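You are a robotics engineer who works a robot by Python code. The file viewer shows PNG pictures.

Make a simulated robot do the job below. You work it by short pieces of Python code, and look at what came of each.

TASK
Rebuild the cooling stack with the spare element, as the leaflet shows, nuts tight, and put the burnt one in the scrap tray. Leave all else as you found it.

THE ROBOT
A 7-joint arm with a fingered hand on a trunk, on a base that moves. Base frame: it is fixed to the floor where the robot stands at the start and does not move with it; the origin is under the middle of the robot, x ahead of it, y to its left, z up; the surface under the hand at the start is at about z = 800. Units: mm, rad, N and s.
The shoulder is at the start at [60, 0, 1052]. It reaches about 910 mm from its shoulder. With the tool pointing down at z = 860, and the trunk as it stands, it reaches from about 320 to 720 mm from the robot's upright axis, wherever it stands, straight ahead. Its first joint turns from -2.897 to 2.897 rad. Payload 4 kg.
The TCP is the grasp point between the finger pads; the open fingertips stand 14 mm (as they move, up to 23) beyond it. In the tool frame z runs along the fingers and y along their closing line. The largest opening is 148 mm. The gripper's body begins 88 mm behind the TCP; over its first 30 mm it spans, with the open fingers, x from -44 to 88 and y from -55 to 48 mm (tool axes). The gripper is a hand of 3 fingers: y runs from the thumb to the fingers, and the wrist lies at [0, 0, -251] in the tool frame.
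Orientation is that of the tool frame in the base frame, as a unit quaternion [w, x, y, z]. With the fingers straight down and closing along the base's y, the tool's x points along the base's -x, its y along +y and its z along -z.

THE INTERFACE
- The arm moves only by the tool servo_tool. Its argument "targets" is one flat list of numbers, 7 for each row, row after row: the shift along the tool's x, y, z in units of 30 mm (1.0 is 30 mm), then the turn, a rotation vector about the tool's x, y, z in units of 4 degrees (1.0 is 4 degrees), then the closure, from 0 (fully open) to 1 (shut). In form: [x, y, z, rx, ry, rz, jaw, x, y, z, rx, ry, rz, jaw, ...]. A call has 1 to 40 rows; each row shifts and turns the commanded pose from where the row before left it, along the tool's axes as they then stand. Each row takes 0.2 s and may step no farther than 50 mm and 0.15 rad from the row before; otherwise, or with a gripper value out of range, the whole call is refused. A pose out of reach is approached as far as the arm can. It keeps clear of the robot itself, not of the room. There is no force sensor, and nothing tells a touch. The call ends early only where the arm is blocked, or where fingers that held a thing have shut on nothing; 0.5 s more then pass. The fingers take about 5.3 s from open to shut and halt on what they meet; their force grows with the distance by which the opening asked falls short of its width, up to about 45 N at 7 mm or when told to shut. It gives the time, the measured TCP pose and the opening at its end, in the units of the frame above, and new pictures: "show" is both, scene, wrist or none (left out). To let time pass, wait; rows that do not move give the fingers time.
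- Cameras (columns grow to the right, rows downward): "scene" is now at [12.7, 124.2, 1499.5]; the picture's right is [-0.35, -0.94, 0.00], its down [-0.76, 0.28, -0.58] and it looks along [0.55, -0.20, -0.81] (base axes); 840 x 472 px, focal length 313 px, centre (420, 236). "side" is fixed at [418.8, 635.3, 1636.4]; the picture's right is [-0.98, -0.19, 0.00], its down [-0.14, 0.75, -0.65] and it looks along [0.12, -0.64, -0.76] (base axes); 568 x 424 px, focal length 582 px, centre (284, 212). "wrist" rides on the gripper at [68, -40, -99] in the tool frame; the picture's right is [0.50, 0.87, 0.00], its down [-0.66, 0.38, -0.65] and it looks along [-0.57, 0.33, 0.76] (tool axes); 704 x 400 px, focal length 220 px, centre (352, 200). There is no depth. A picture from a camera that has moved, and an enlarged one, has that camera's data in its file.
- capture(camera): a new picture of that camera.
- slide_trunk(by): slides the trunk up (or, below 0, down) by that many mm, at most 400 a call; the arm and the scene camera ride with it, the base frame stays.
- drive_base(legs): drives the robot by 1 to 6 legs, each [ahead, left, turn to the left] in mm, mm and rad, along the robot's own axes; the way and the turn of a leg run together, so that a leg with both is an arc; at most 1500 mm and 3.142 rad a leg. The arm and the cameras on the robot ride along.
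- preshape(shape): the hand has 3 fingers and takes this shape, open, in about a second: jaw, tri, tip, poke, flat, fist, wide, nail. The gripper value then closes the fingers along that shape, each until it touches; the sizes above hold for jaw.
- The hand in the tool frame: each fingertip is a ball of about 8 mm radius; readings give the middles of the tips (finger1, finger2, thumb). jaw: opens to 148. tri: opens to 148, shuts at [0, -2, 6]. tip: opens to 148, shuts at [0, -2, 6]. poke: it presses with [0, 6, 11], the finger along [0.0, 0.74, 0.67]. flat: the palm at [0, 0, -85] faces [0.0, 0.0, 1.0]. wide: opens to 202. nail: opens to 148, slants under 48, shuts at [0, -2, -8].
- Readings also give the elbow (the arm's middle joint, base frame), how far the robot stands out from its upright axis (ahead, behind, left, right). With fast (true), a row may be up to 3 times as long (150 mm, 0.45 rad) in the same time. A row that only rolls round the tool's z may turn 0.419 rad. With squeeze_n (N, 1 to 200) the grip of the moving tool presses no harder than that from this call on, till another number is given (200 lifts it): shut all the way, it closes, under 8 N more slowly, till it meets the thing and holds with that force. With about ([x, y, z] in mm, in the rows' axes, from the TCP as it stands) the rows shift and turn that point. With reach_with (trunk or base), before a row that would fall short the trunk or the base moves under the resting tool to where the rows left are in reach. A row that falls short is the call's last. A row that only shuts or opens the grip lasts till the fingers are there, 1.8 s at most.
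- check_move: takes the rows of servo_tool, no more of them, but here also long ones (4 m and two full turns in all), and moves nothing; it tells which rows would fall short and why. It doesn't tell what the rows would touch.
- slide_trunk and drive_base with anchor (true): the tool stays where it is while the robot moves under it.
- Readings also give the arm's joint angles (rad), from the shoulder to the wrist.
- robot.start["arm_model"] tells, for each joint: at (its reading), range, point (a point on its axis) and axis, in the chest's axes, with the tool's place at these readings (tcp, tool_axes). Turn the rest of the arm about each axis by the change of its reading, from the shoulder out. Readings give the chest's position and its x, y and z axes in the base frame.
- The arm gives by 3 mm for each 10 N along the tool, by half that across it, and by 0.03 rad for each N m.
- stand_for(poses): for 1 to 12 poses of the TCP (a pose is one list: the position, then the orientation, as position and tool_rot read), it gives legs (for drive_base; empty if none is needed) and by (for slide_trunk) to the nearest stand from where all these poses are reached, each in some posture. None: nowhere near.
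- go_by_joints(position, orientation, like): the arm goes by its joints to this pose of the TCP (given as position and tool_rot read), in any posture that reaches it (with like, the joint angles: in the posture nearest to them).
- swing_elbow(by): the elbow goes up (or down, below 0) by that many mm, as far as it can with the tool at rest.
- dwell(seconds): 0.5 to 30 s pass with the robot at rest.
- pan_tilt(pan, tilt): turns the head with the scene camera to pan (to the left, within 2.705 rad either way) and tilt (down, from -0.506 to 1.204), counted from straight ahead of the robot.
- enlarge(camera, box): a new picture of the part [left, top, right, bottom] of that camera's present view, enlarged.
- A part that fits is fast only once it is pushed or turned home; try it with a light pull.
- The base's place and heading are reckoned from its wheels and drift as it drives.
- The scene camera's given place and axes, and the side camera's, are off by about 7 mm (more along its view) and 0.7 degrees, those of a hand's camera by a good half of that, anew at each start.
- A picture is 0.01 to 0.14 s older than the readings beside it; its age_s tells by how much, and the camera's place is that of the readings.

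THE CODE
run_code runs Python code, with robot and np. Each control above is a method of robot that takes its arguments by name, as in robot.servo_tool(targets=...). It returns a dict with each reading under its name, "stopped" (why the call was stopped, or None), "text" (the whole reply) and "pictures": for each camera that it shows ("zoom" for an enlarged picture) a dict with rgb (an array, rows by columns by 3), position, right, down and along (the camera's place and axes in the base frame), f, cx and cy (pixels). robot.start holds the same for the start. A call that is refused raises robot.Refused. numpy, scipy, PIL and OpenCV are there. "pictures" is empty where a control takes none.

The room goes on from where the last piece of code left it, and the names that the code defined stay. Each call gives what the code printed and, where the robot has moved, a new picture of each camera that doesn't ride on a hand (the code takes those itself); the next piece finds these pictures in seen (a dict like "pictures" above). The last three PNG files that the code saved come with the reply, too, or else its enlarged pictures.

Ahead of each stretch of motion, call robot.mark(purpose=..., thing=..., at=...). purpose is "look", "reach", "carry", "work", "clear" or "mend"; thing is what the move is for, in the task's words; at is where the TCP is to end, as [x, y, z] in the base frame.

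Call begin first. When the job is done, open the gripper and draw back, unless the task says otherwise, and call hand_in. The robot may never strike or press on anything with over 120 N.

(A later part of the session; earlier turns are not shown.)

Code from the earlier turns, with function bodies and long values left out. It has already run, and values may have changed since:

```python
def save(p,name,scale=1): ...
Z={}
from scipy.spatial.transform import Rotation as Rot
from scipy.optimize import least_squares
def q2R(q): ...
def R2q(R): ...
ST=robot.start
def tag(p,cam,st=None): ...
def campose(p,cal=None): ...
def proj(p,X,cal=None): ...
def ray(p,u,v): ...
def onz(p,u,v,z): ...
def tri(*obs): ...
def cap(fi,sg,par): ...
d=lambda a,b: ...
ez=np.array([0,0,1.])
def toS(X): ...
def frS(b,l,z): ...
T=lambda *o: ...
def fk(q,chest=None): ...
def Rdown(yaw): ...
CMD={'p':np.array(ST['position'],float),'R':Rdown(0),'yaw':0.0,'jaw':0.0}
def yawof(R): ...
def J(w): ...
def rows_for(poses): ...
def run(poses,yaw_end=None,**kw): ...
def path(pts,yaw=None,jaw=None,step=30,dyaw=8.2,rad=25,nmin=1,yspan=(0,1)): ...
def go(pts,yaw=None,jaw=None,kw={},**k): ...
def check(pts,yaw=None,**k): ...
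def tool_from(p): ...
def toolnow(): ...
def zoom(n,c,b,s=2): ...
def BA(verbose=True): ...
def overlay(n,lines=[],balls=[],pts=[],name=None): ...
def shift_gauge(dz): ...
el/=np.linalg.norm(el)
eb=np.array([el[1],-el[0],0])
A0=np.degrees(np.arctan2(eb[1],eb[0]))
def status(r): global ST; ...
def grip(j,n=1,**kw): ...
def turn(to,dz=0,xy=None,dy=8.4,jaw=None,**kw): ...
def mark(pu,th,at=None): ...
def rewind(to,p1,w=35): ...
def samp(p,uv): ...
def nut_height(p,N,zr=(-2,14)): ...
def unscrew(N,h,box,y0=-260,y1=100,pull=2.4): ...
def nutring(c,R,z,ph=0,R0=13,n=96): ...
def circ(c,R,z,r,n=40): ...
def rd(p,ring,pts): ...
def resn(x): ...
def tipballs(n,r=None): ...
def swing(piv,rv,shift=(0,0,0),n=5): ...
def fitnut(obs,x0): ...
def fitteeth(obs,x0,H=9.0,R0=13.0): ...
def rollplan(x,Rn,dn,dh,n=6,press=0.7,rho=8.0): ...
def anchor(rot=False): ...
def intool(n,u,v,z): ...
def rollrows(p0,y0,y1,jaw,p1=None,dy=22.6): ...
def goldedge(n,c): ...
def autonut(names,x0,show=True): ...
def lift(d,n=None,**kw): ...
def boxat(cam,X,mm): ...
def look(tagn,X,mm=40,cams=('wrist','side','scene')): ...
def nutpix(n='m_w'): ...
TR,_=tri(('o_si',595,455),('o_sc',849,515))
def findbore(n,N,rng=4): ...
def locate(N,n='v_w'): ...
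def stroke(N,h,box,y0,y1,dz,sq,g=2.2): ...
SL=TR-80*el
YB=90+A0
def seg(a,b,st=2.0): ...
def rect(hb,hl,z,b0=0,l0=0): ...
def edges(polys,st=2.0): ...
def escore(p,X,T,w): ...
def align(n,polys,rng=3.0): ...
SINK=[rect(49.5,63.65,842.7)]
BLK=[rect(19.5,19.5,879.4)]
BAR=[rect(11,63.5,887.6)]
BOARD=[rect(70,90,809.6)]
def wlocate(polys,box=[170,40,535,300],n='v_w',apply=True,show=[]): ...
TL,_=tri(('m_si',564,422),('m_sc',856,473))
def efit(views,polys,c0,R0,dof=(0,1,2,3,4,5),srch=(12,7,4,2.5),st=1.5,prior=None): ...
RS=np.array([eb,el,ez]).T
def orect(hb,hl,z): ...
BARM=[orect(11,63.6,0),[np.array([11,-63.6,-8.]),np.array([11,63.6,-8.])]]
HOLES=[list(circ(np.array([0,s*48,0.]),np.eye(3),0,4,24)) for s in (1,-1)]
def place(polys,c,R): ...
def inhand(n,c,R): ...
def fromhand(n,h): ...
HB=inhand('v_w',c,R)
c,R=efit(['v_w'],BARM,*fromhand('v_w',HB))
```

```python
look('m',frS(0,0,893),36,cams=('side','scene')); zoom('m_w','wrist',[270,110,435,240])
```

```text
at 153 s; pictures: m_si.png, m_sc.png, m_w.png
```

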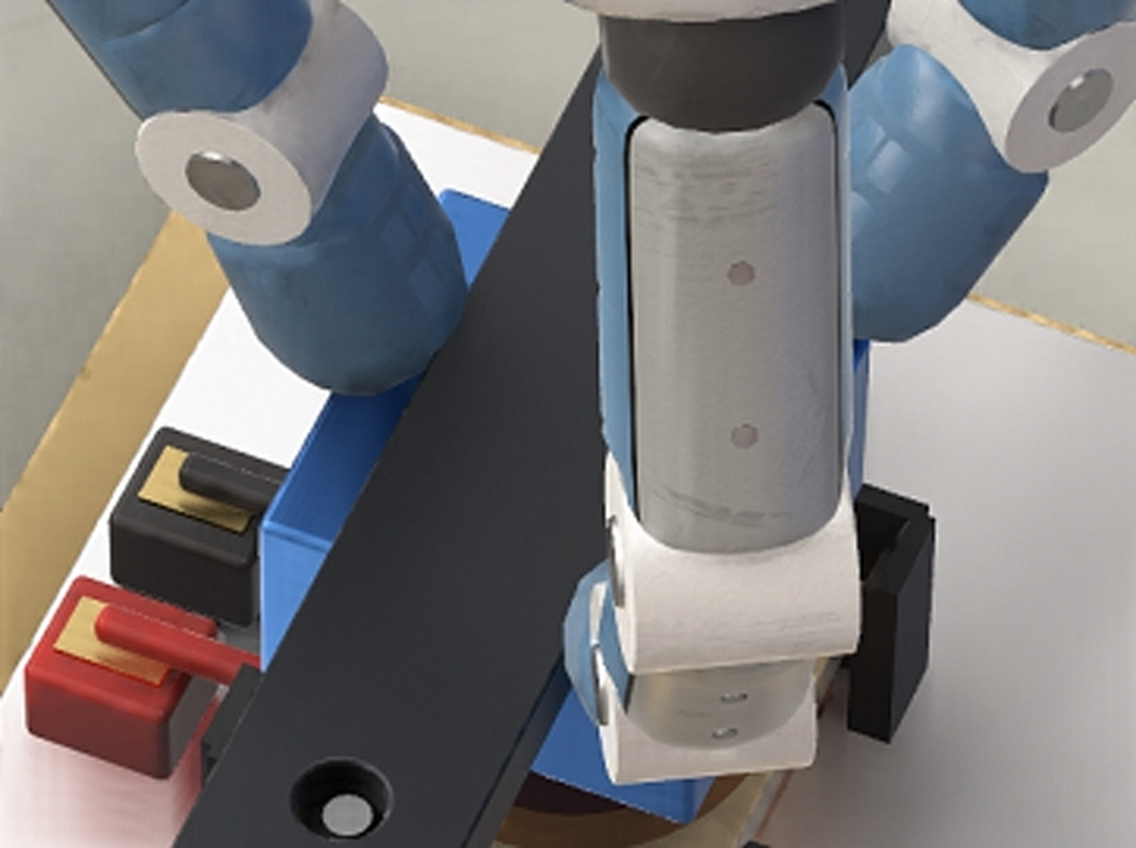

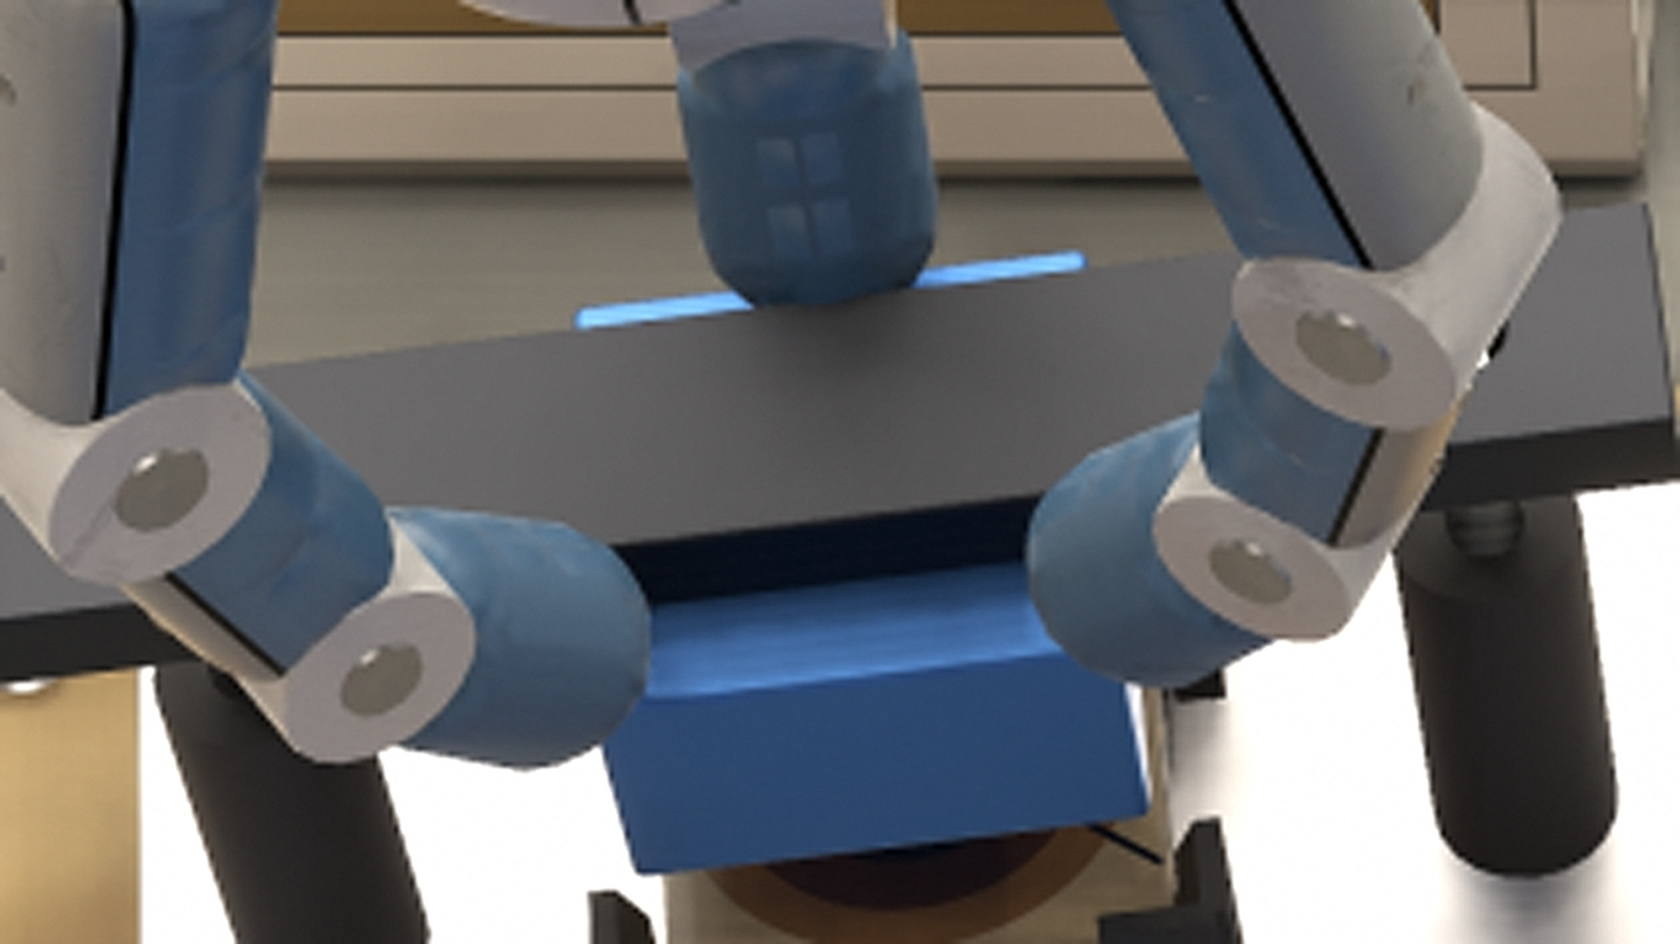

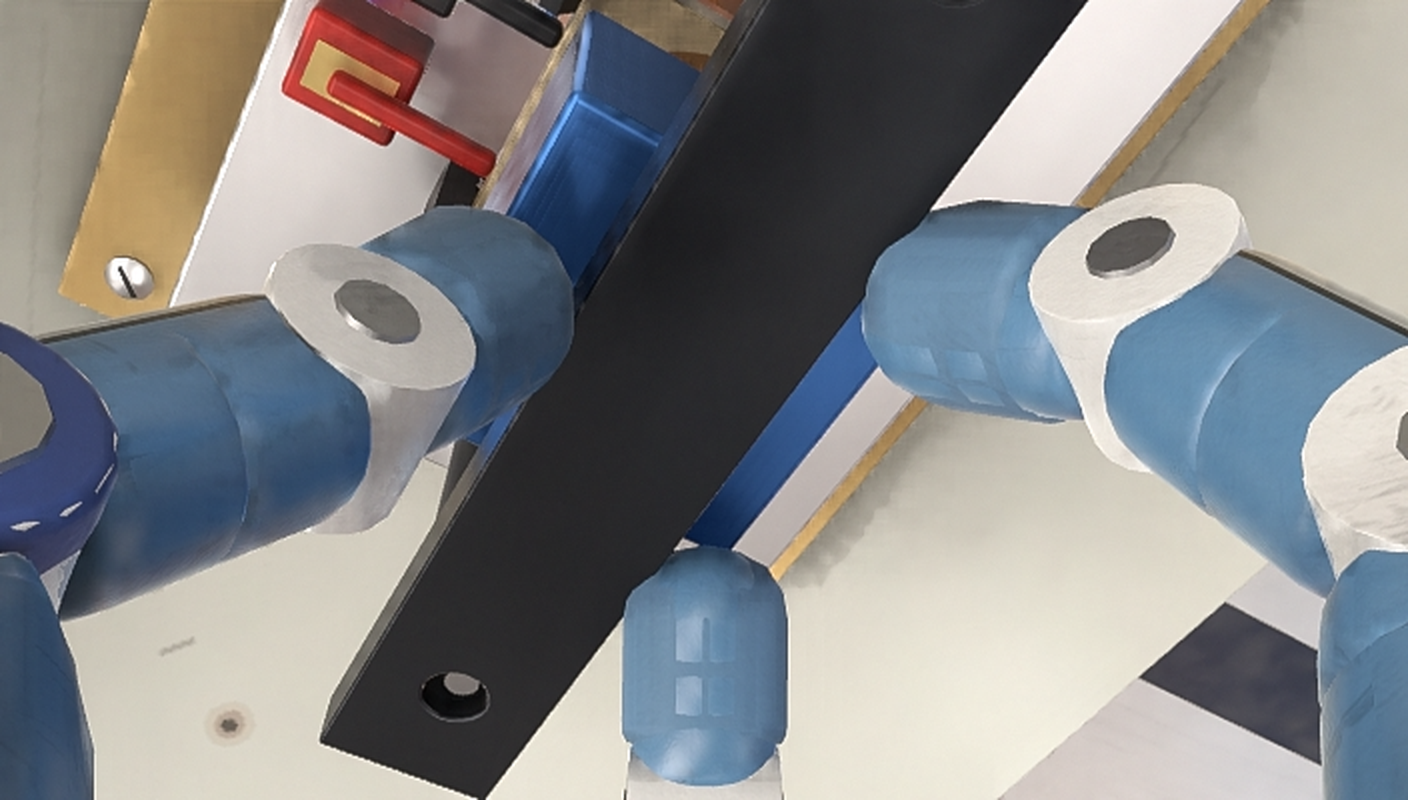

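```python
CMD['p']=Z['v_w']['tcp'].copy()
mark('mend','cold block',frS(-5.4,-0.6,894.6))
go([frS(-5.4,-0.6,894.4)],step=3.5)
wlocate(SINK+BOARD,apply=False,show=BAR+BLK,n='u_w')
grip(J(44)); print(ST['fingertips'])
wlocate(SINK+BOARD,apply=False,show=BAR+BLK)
look('m',frS(0,0,885),40,cams=('scene',))
```

```text
t 155.0 pos [506.4  75.8 894.9] err [-1.2  0.5  0.5] roterr [-0.17 -0.14  0.36] w 30.7 tip r [25.5 26.1 23.7] z [7.4 7.3 5.8] q7 -2.21 stop None
  seen: hand [507.2  75.1 895.4] S [ -5.6  -1.  895.4] corr [-0.3 -0.3  1. ] vs reading [ 0.9 -0.7  0.5]
t 156.0 pos [506.2  74.5 892.9] err [-1.3 -0.9 -1.5] roterr [-0.34 -0.22  0.27] w 44.8 tip r [29.8 30.1 29.7] z [6.4 5.8 6. ] q7 -2.208 stop None
[[25.8, 15.0, 6.4], [-26.0, 15.1, 5.8], [-0.2, -29.7, 6.0]]
  seen: hand [507.3  75.2 894. ] S [ -5.6  -0.8 894. ] corr [-0.2 -0.1 -0.4] vs reading [1.1 0.8 1.1]
at 156 s; pictures: scene, side, u_w.png, v_w.png, m_sc.png
```

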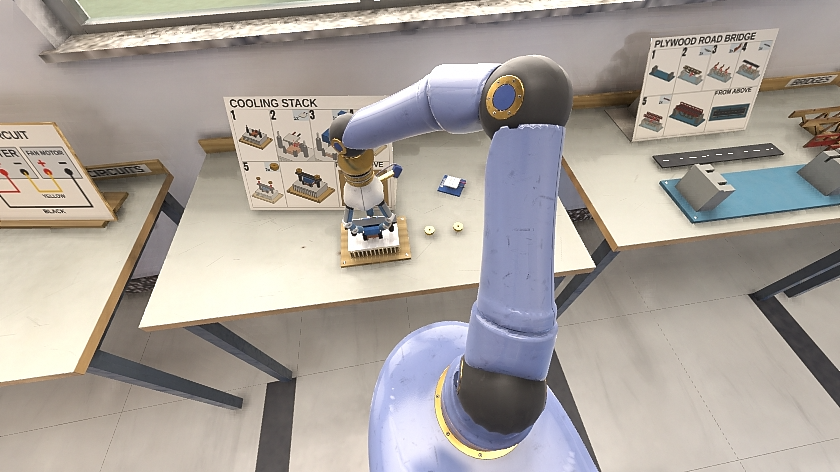

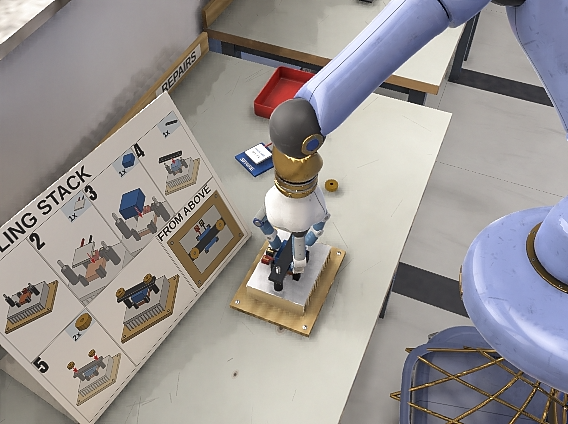

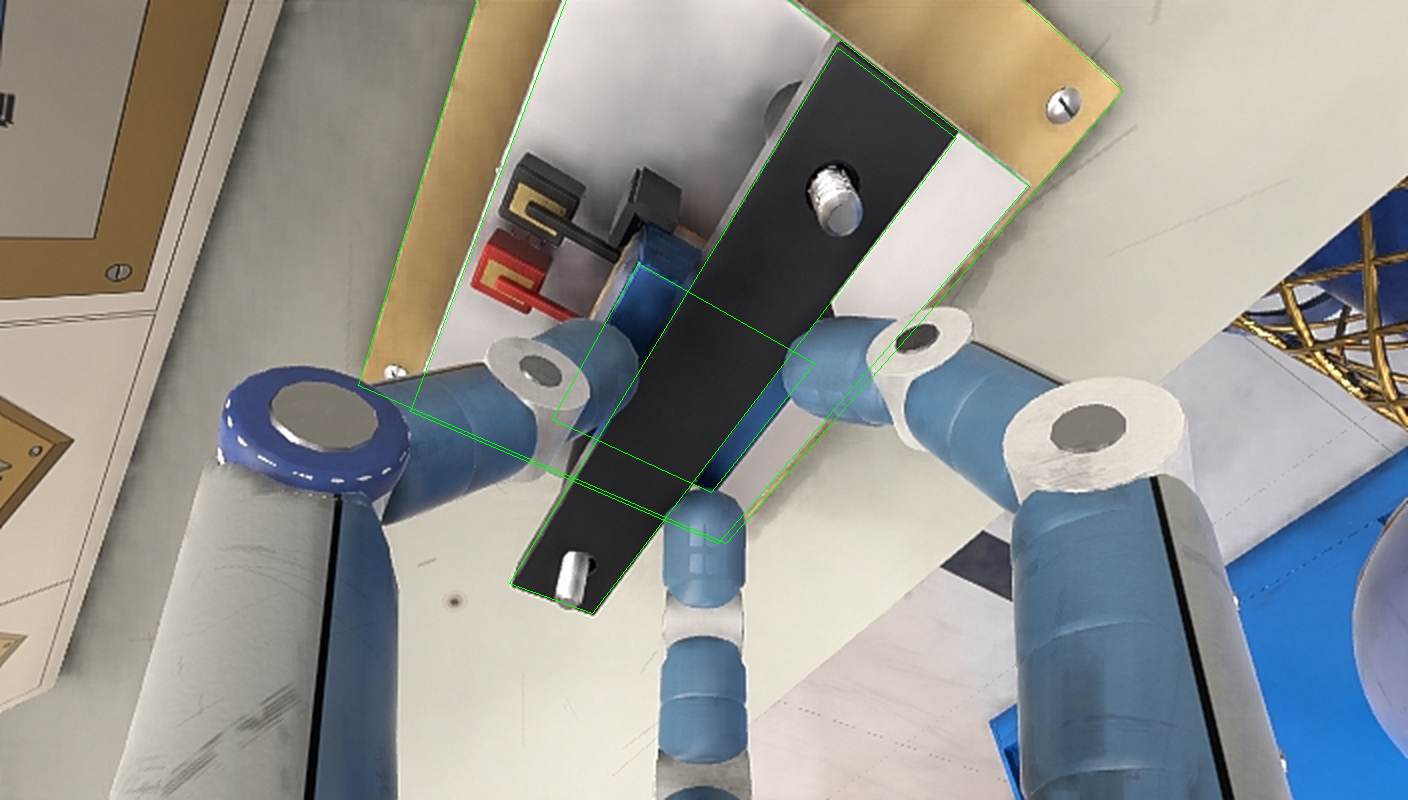

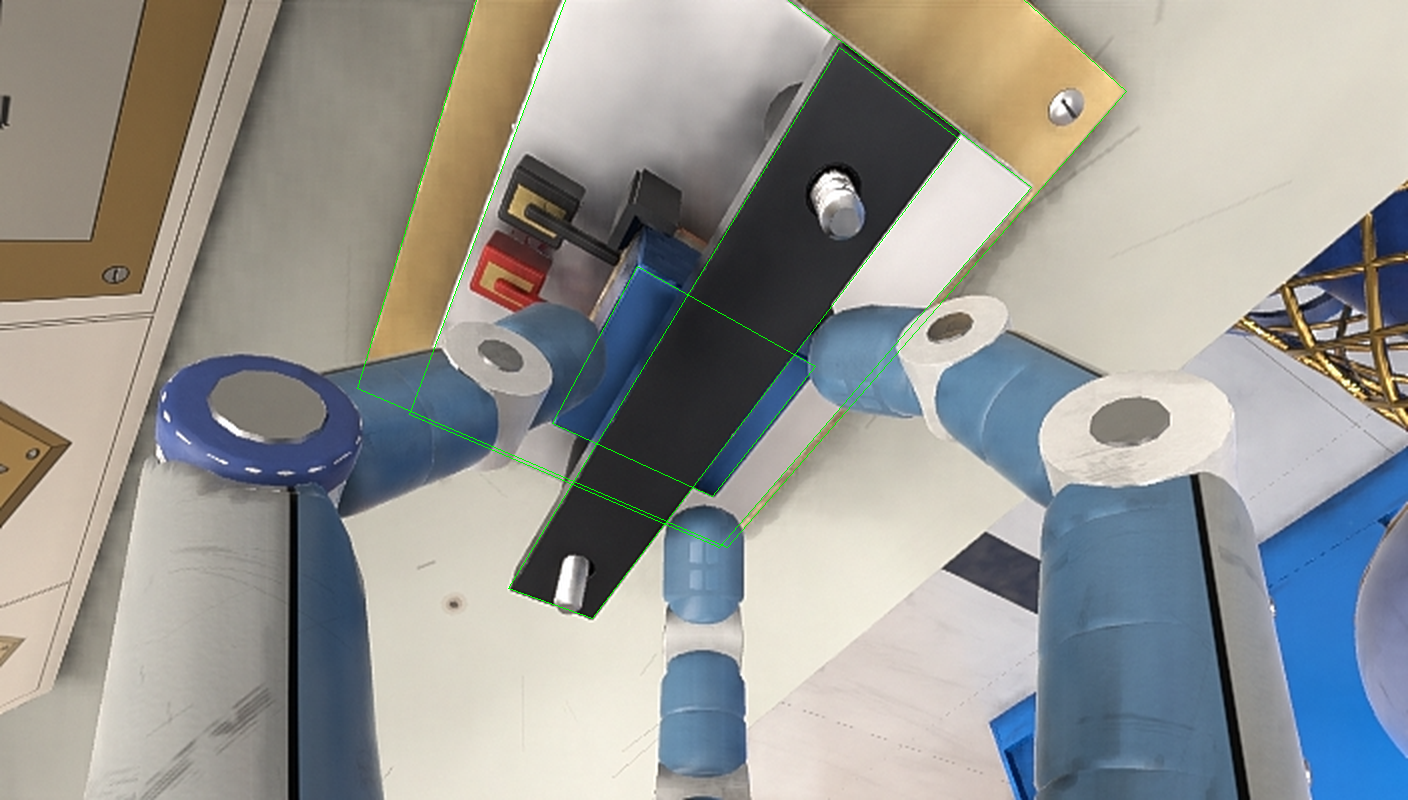

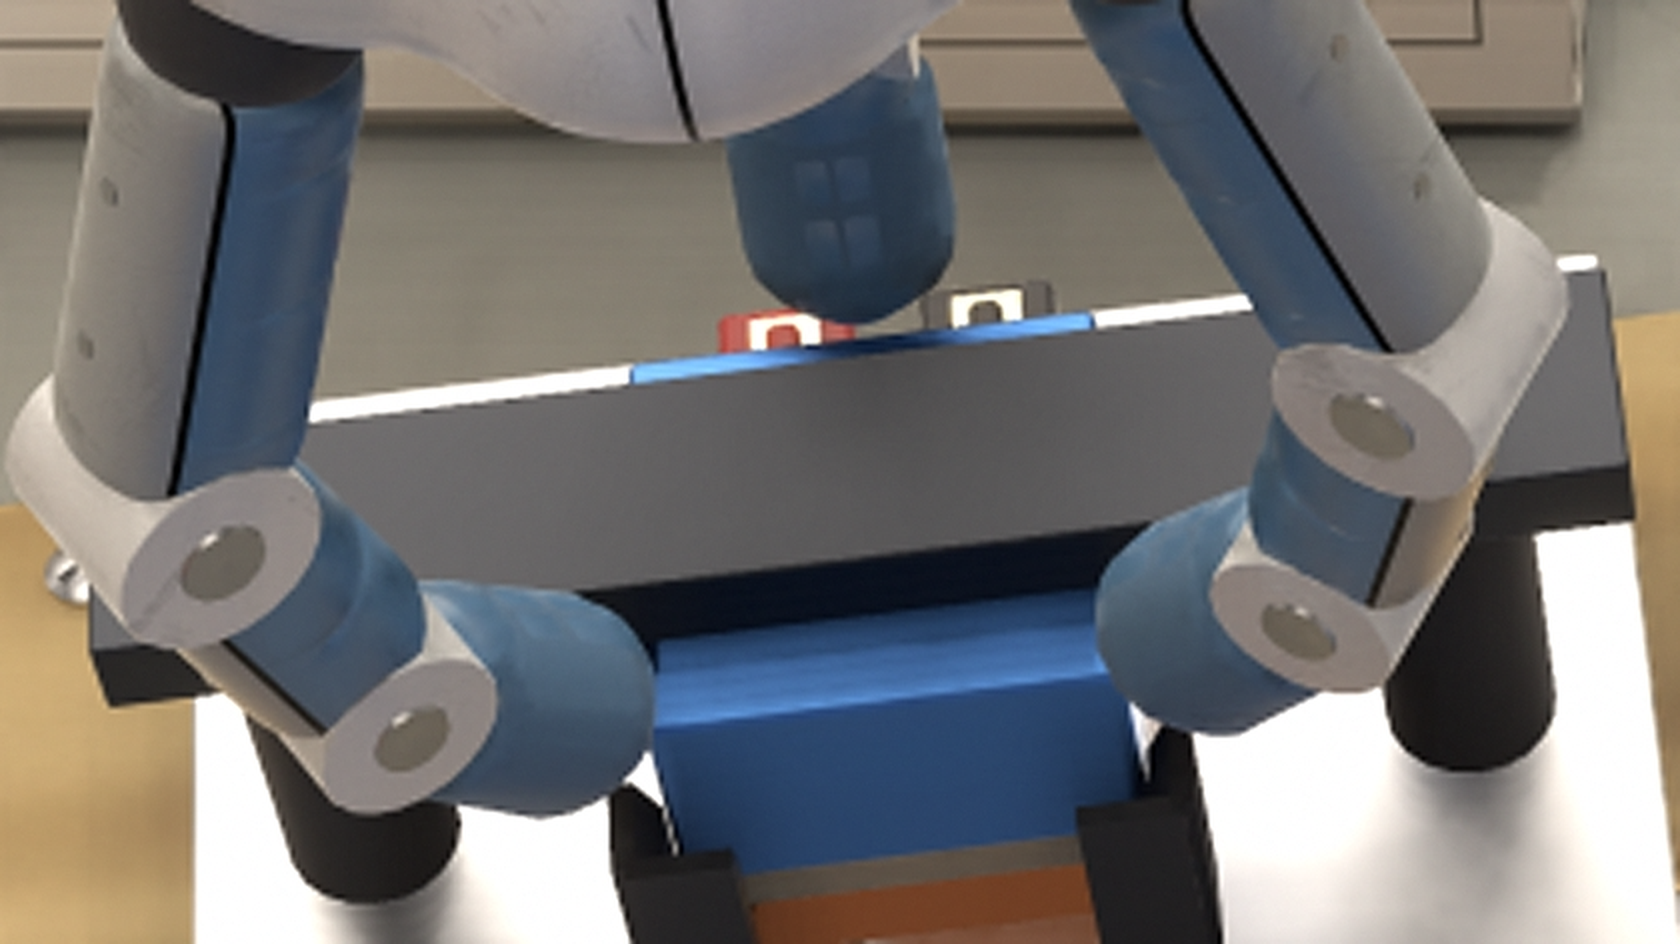

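```python
CMD['p']=Z['v_w']['tcp'].copy()
RB=Rot.from_rotvec(el*np.radians(-3)).as_matrix()@Rdown(YB)
tg=frS(-1.8,-0.3,894.0); mark('reach','clamp bar',tg)
def interp(p1,R1,jaw,n):
    p0,R0=CMD['p'].copy(),CMD['R'].copy(); w=Rot.from_matrix(R1@R0.T).as_rotvec()
    return [(p0+(p1-p0)*k/n,Rot.from_rotvec(w*k/n).as_matrix()@R0,jaw) for k in range(1,n+1)]
run(interp(tg,RB,J(60),6))
grip(1,2,squeeze_n=9); print(ST['fingertips'])
wlocate(SINK+BOARD,apply=False,show=BAR+BLK,n='u_w')
mark('carry','clamp bar',(TL+TR)/2+[0,0,14])
lift(6,3); print(ST['fingertips'])
wlocate(SINK+BOARD,apply=False,show=BAR+BLK)
look('m',frS(0,0,885),45,cams=('scene',))
```

```text
t 157.5 pos [510.9  74.9 893.6] err [-0.3  0.1 -0.4] roterr [-0.15  0.15  0.31] w 60.4 tip r [37.8 37.3 38.1] z [6.2 5.9 5.9] q7 -2.182 stop None
t 159.7 pos [509.8  74.2 893.3] err [-1.4 -0.6 -0.7] roterr [-0.12  0.25  0.25] w 31.4 tip r [25.6 28.7 19.3] z [6.5 4.8 4.8] q7 -2.182 stop None
[[21.9, 13.3, 6.5], [-25.1, 13.9, 4.8], [0.0, -19.3, 4.8]]
  seen: hand [509.8  74.3 894.2] S [ -3.   -1.1 894.2] corr [-1.4 -0.5  0.2] vs reading [0.  0.1 0.8]
t 160.6 pos [508.6  73.8 900.4] err [-2.5 -1.1  0.4] roterr [-0.12  0.17  0.38] w 28.6 tip r [22.5 19.5 14.9] z [6.1 1.9 3.2] q7 -2.189 stop None
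[[19.1, 11.9, 6.1], [-15.4, 11.9, 1.9], [0.3, -14.9, 3.2]]
  seen: hand [508.8  73.9 900.2] S [ -3.8  -1.8 900.2] corr [-2.3 -1.   0.2] vs reading [ 0.2  0.1 -0.1]
at 161 s; pictures: scene, side, u_w.png, v_w.png, m_sc.png
```

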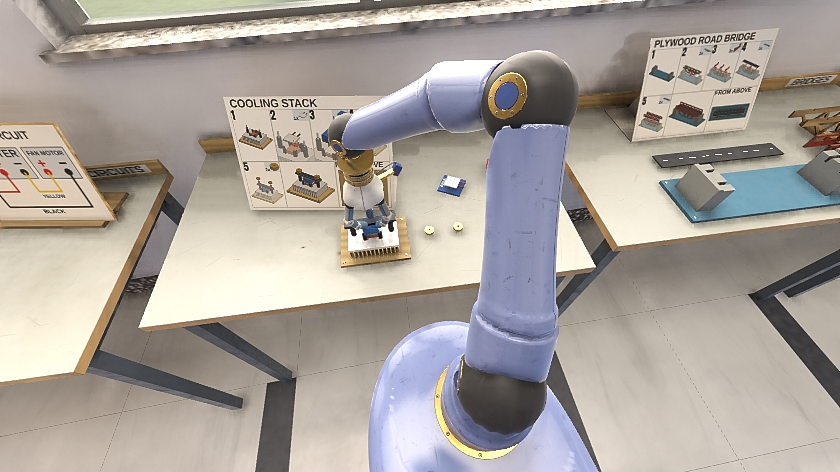

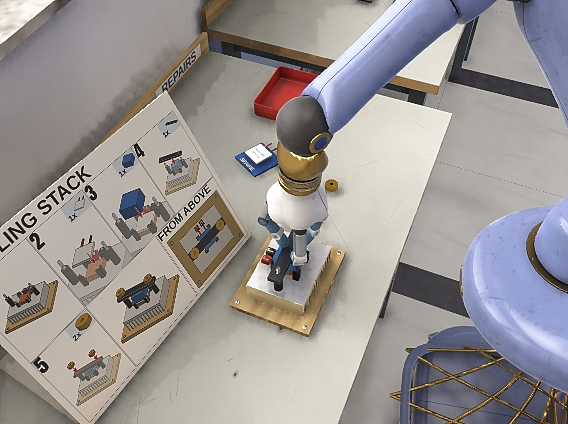

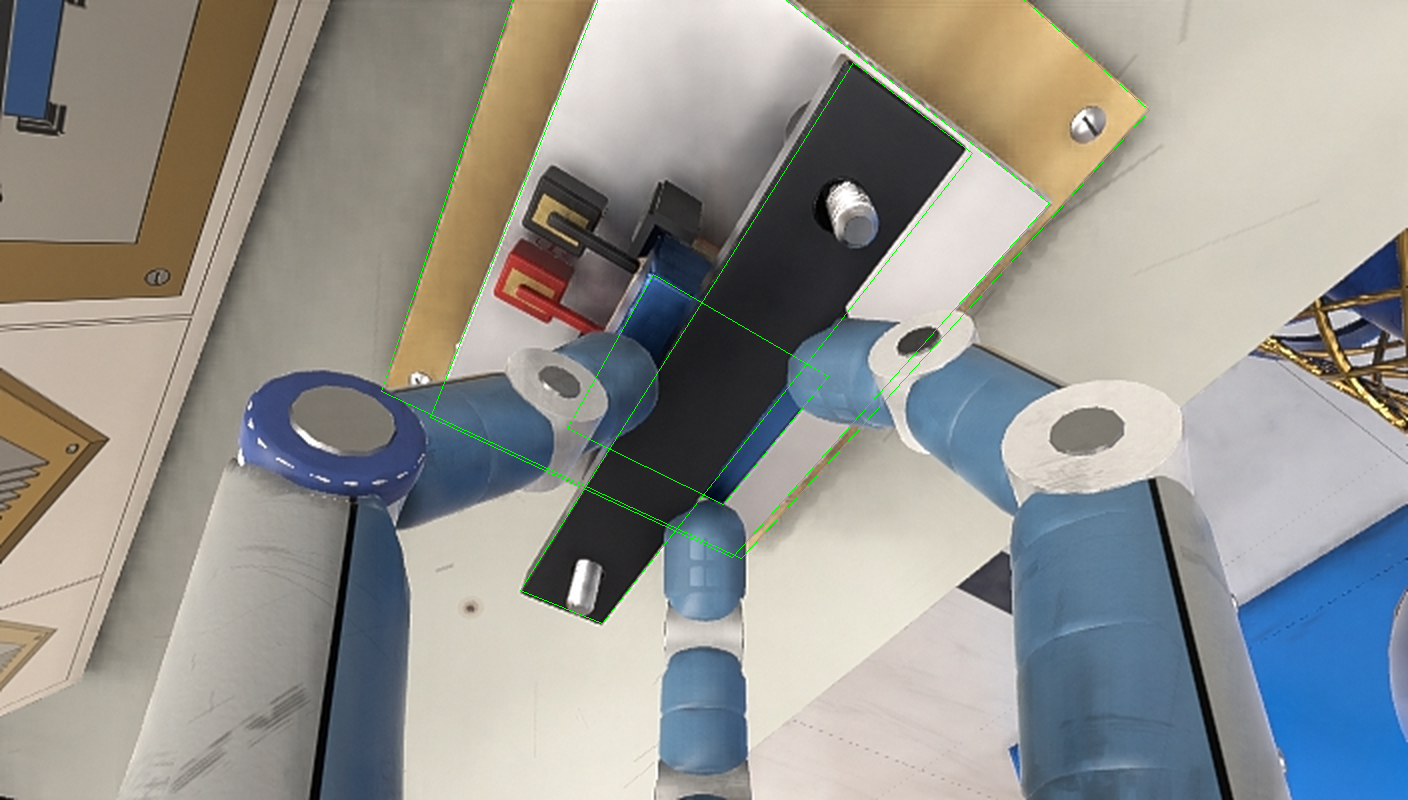

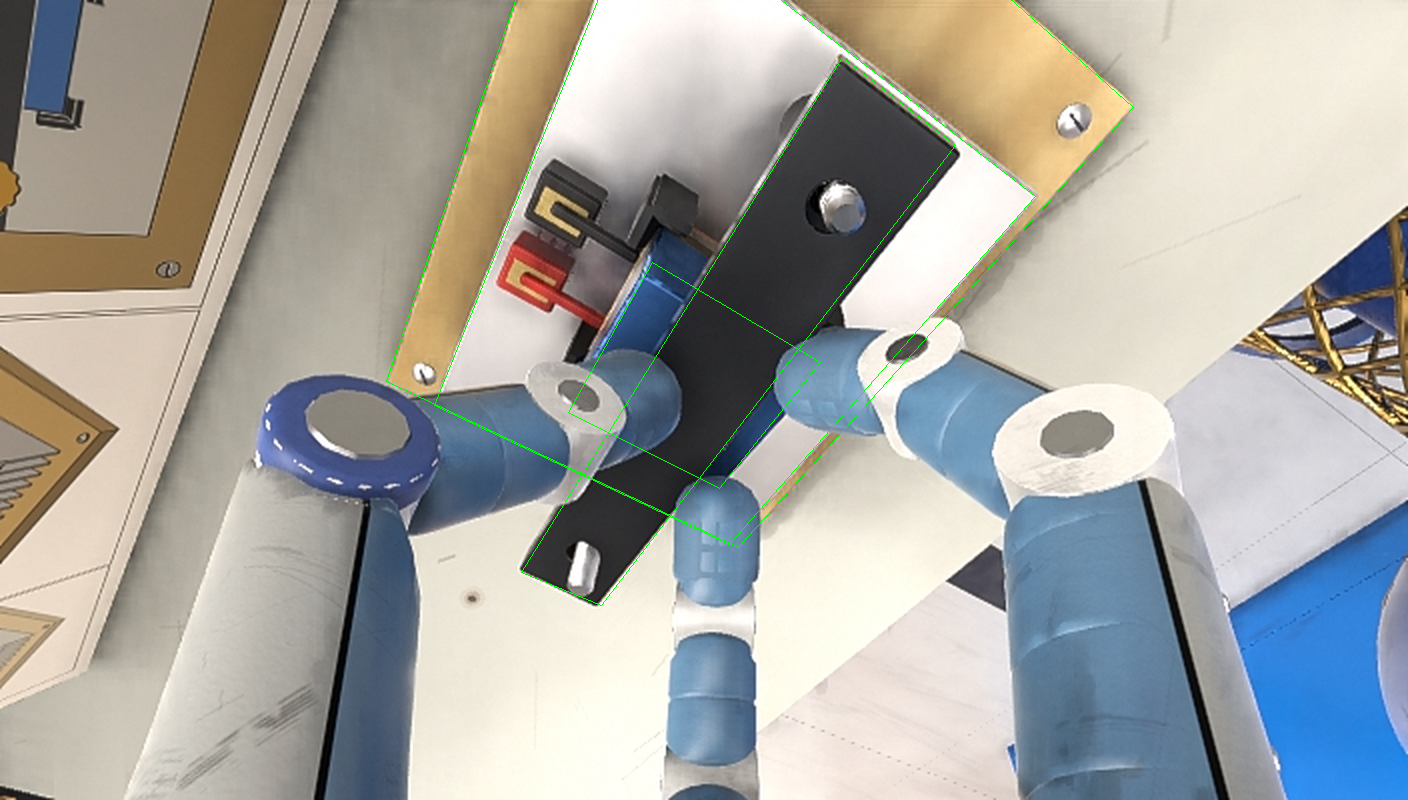

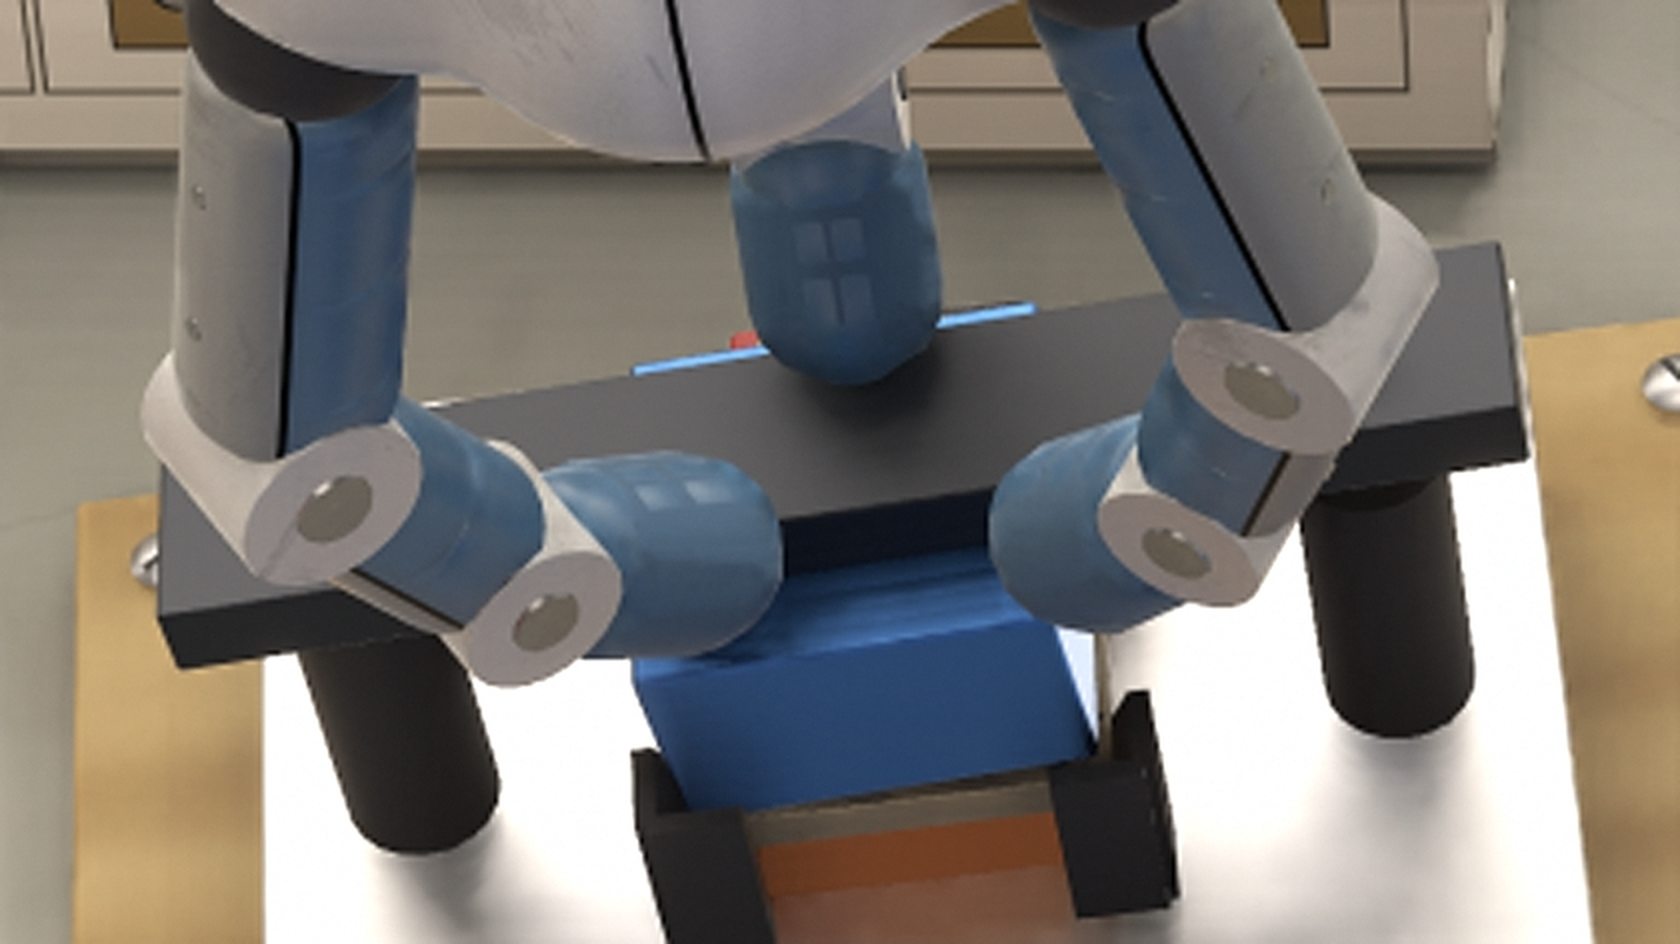

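```python
CMD['p']=CMD['p']+[-1.0,-0.5,0]
YE=A0; LE=-45.5
mark('mend','clamp bar',frS(0,LE,889.6))
p0=CMD['p'].copy()
run([(p0+[0,0,-1.5],RB,1),(p0+[0,0,-3],RB,1),(p0+[0,0,-3],RB,J(46))])
zoom('u_sc','scene',boxat('scene',frS(0,0,880),45))
ps,y=path([np.r_[p0[:2],922],frS(0,LE,922),frS(0,LE,908)],YE,J(46),step=12,rad=12,yspan=(0.15,0.95),dyaw=7.5)
run(ps,y)
wlocate(SINK+BOARD,show=BAR+BLK)
look('m',frS(0,-15,885),55,cams=('scene',))
```

```text
t 162.3 pos [510.7  75.7 896.5] err [ 0.6  1.4 -0.5] roterr [0.02 0.18 0.32] w 46.7 tip r [31.6 30.  30.9] z [5.8 6.2 5.3] q7 -2.185 stop None
t 166.0 pos [503.   32.3 908.8] err [0.  2.  0.8] roterr [ 0.1  -0.49  0.45] w 46.7 tip r [31.  30.8 30.9] z [6.5 6.5 5.3] q7 -0.965 stop None
  seen: hand [503.   31.1 906.9] S [ -0.1 -44.8 906.9] corr [ 0.   0.7 -1.1] vs reading [ 0.  -1.2 -1.9]
at 166 s; pictures: scene, side, u_sc.png, v_w.png, m_sc.png
```

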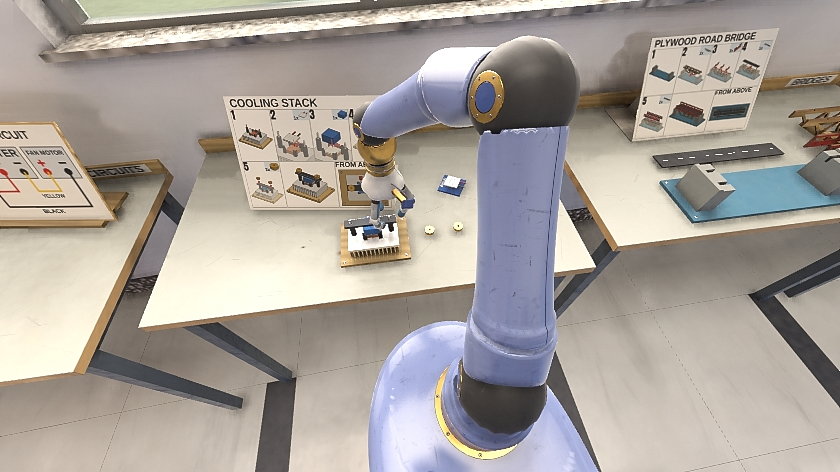

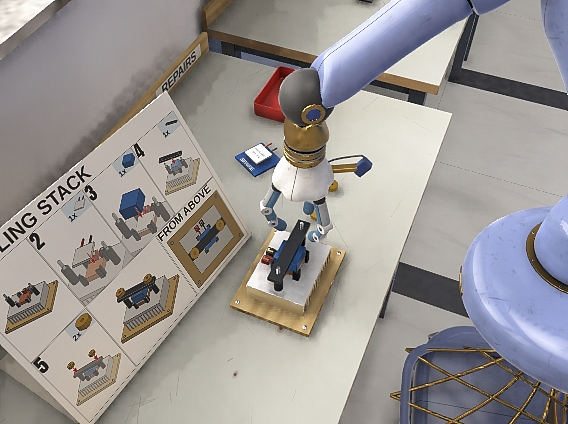

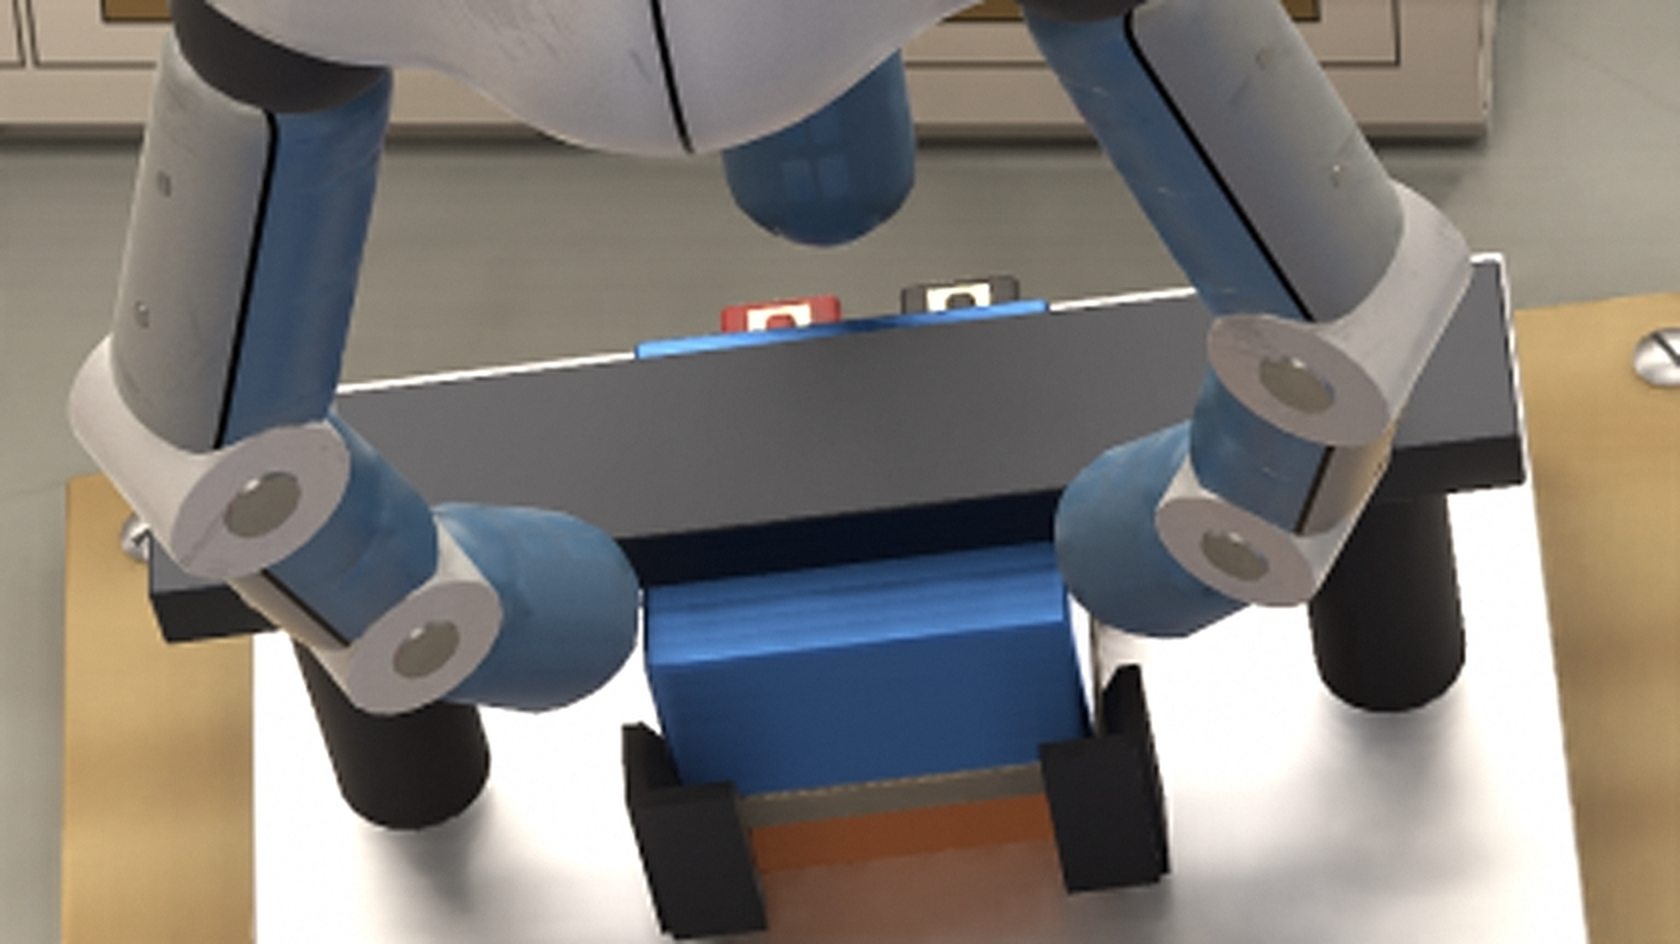

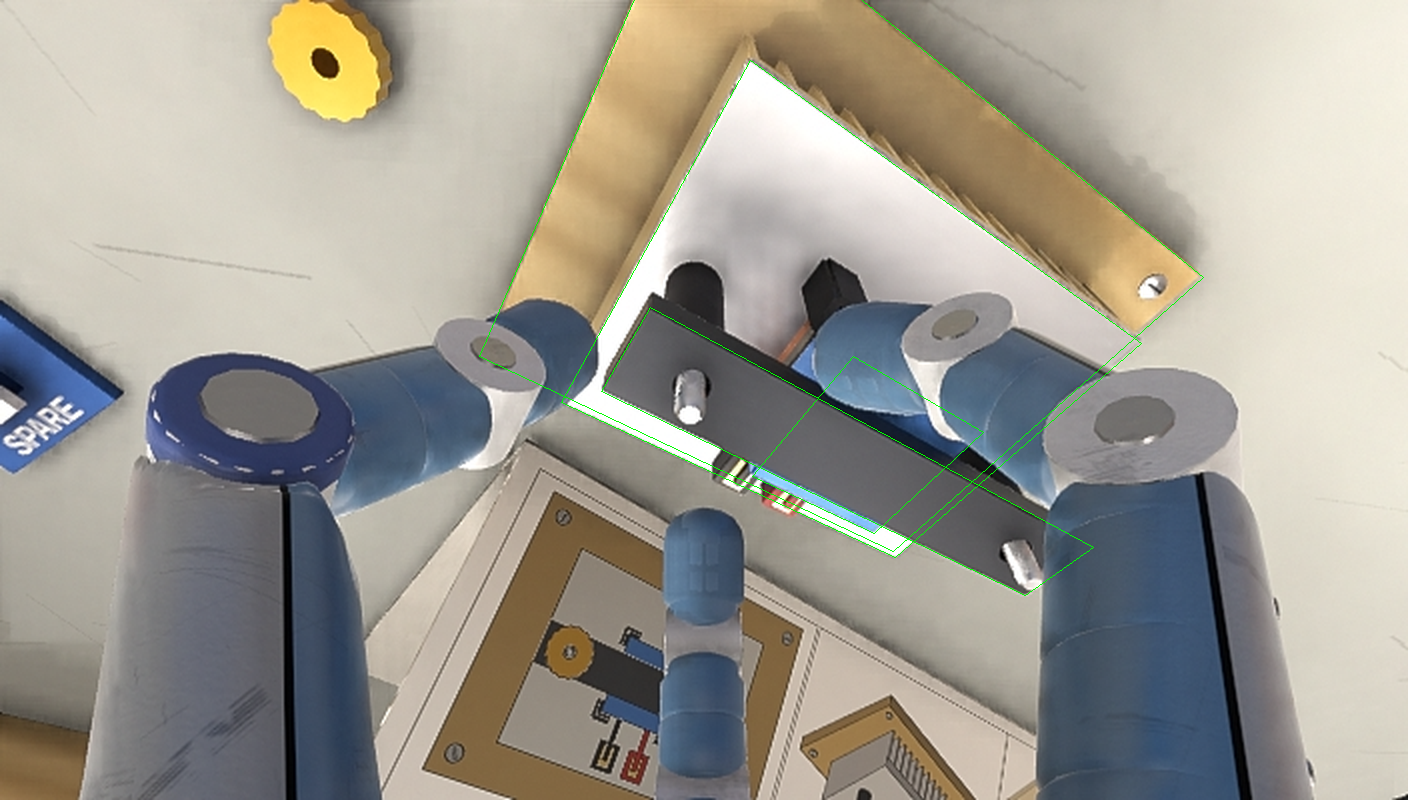

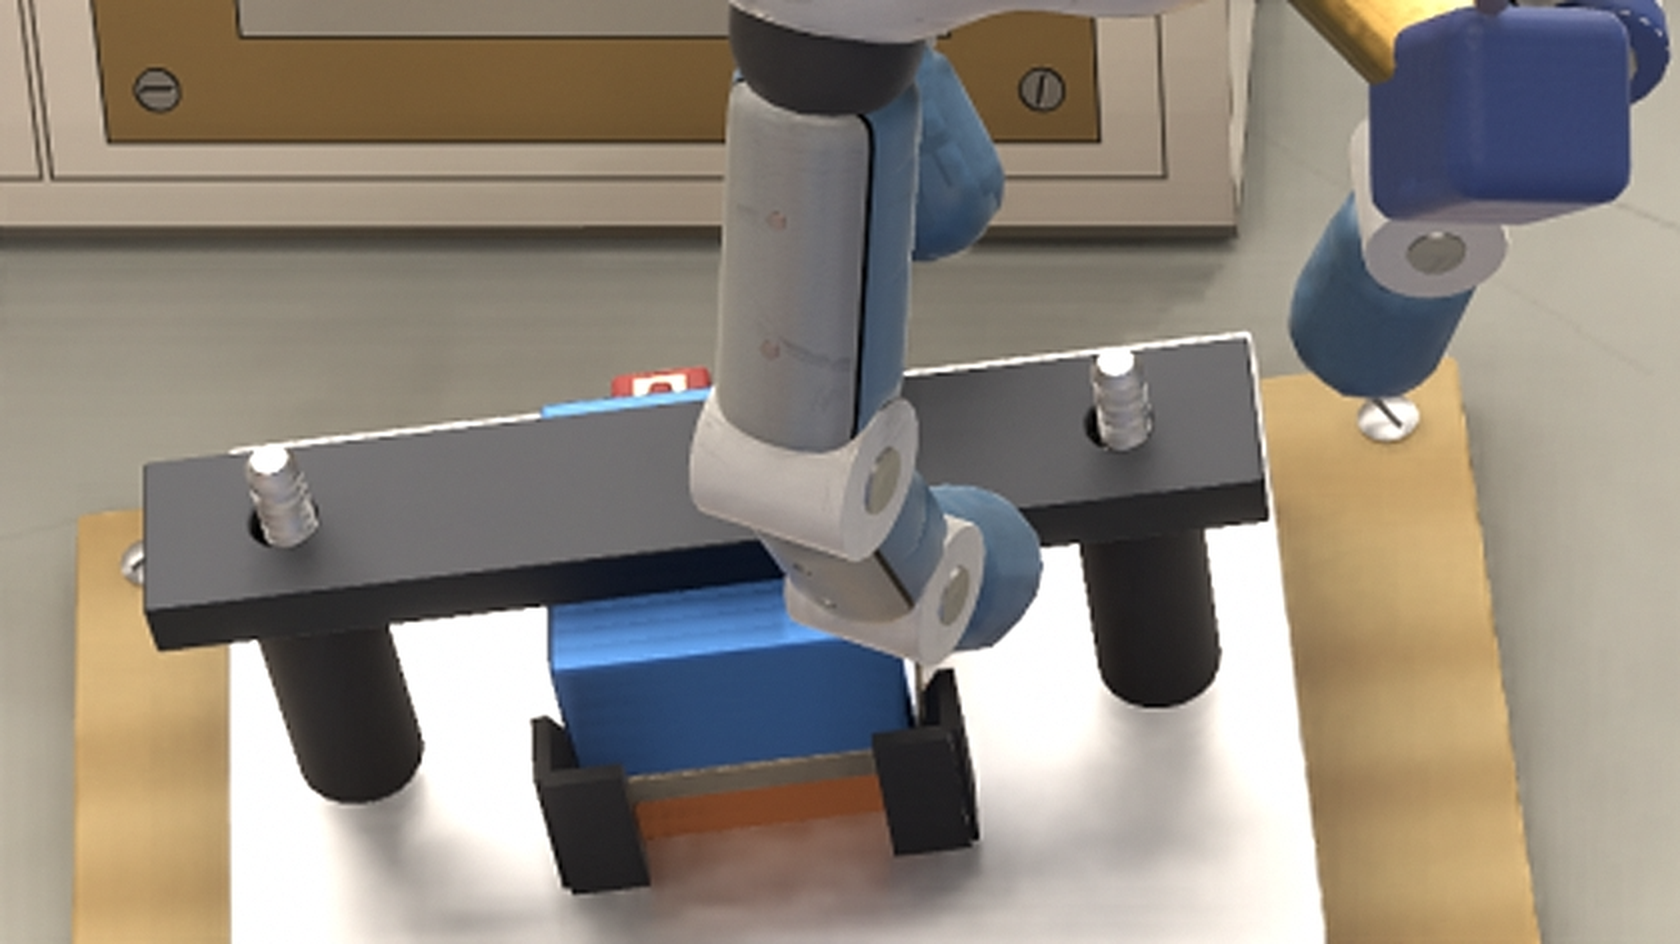

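```python
mark('reach','clamp bar',frS(0.4,-45,890))
go([frS(0.4,-45,890)],step=6)
grip(1,2,squeeze_n=12); print(ST['fingertips'])
wlocate(SINK+BOARD,apply=False,show=BAR+BLK,n='u_w')
mark('carry','clamp bar',(TL+TR)/2+[0,0,14])
lift(6,3); print(ST['fingertips'])
wlocate(SINK+BOARD,apply=False,show=BAR+BLK)
look('m',frS(0,-15,885),55,cams=('scene',))
```

```text
t 167.2 pos [504.2  31.5 891.1] err [0.7 0.7 1.1] roterr [-0.08 -0.48  0.48] w 46.7 tip r [31.  30.8 30.9] z [6.5 6.5 5.3] q7 -0.946 stop None
t 169.1 pos [502.7  29.6 889.8] err [-0.8 -1.2 -0.2] roterr [-0.12 -0.48  0.46] w 27.9 tip r [17.5 19.4 22.7] z [5.1 4.9 5.4] q7 -0.948 stop None
[[16.0, 7.2, 5.1], [-17.6, 8.2, 4.9], [0.3, -22.7, 5.4]]
  seen: hand [503.2  30.  890.9] S [  0.3 -45.8 890.9] corr [-0.3 -0.8  0.9] vs reading [0.5 0.4 1.2]
t 170.1 pos [502.3  29.4 895.4] err [-1.1 -1.4 -0.6] roterr [-0.2  -0.27  0.44] w 27.9 tip r [18.3 18.2 21.5] z [6.5 5.4 5.2] q7 -0.955 stop None
[[16.3, 8.4, 6.5], [-16.0, 8.6, 5.4], [0.1, -21.5, 5.2]]
  seen: hand [503.6  29.7 895.3] S [  0.8 -46.  895.3] corr [ 0.1 -1.1 -0.7] vs reading [ 1.2  0.3 -0.1]
at 170 s; pictures: scene, side, u_w.png, v_w.png, m_sc.png
```

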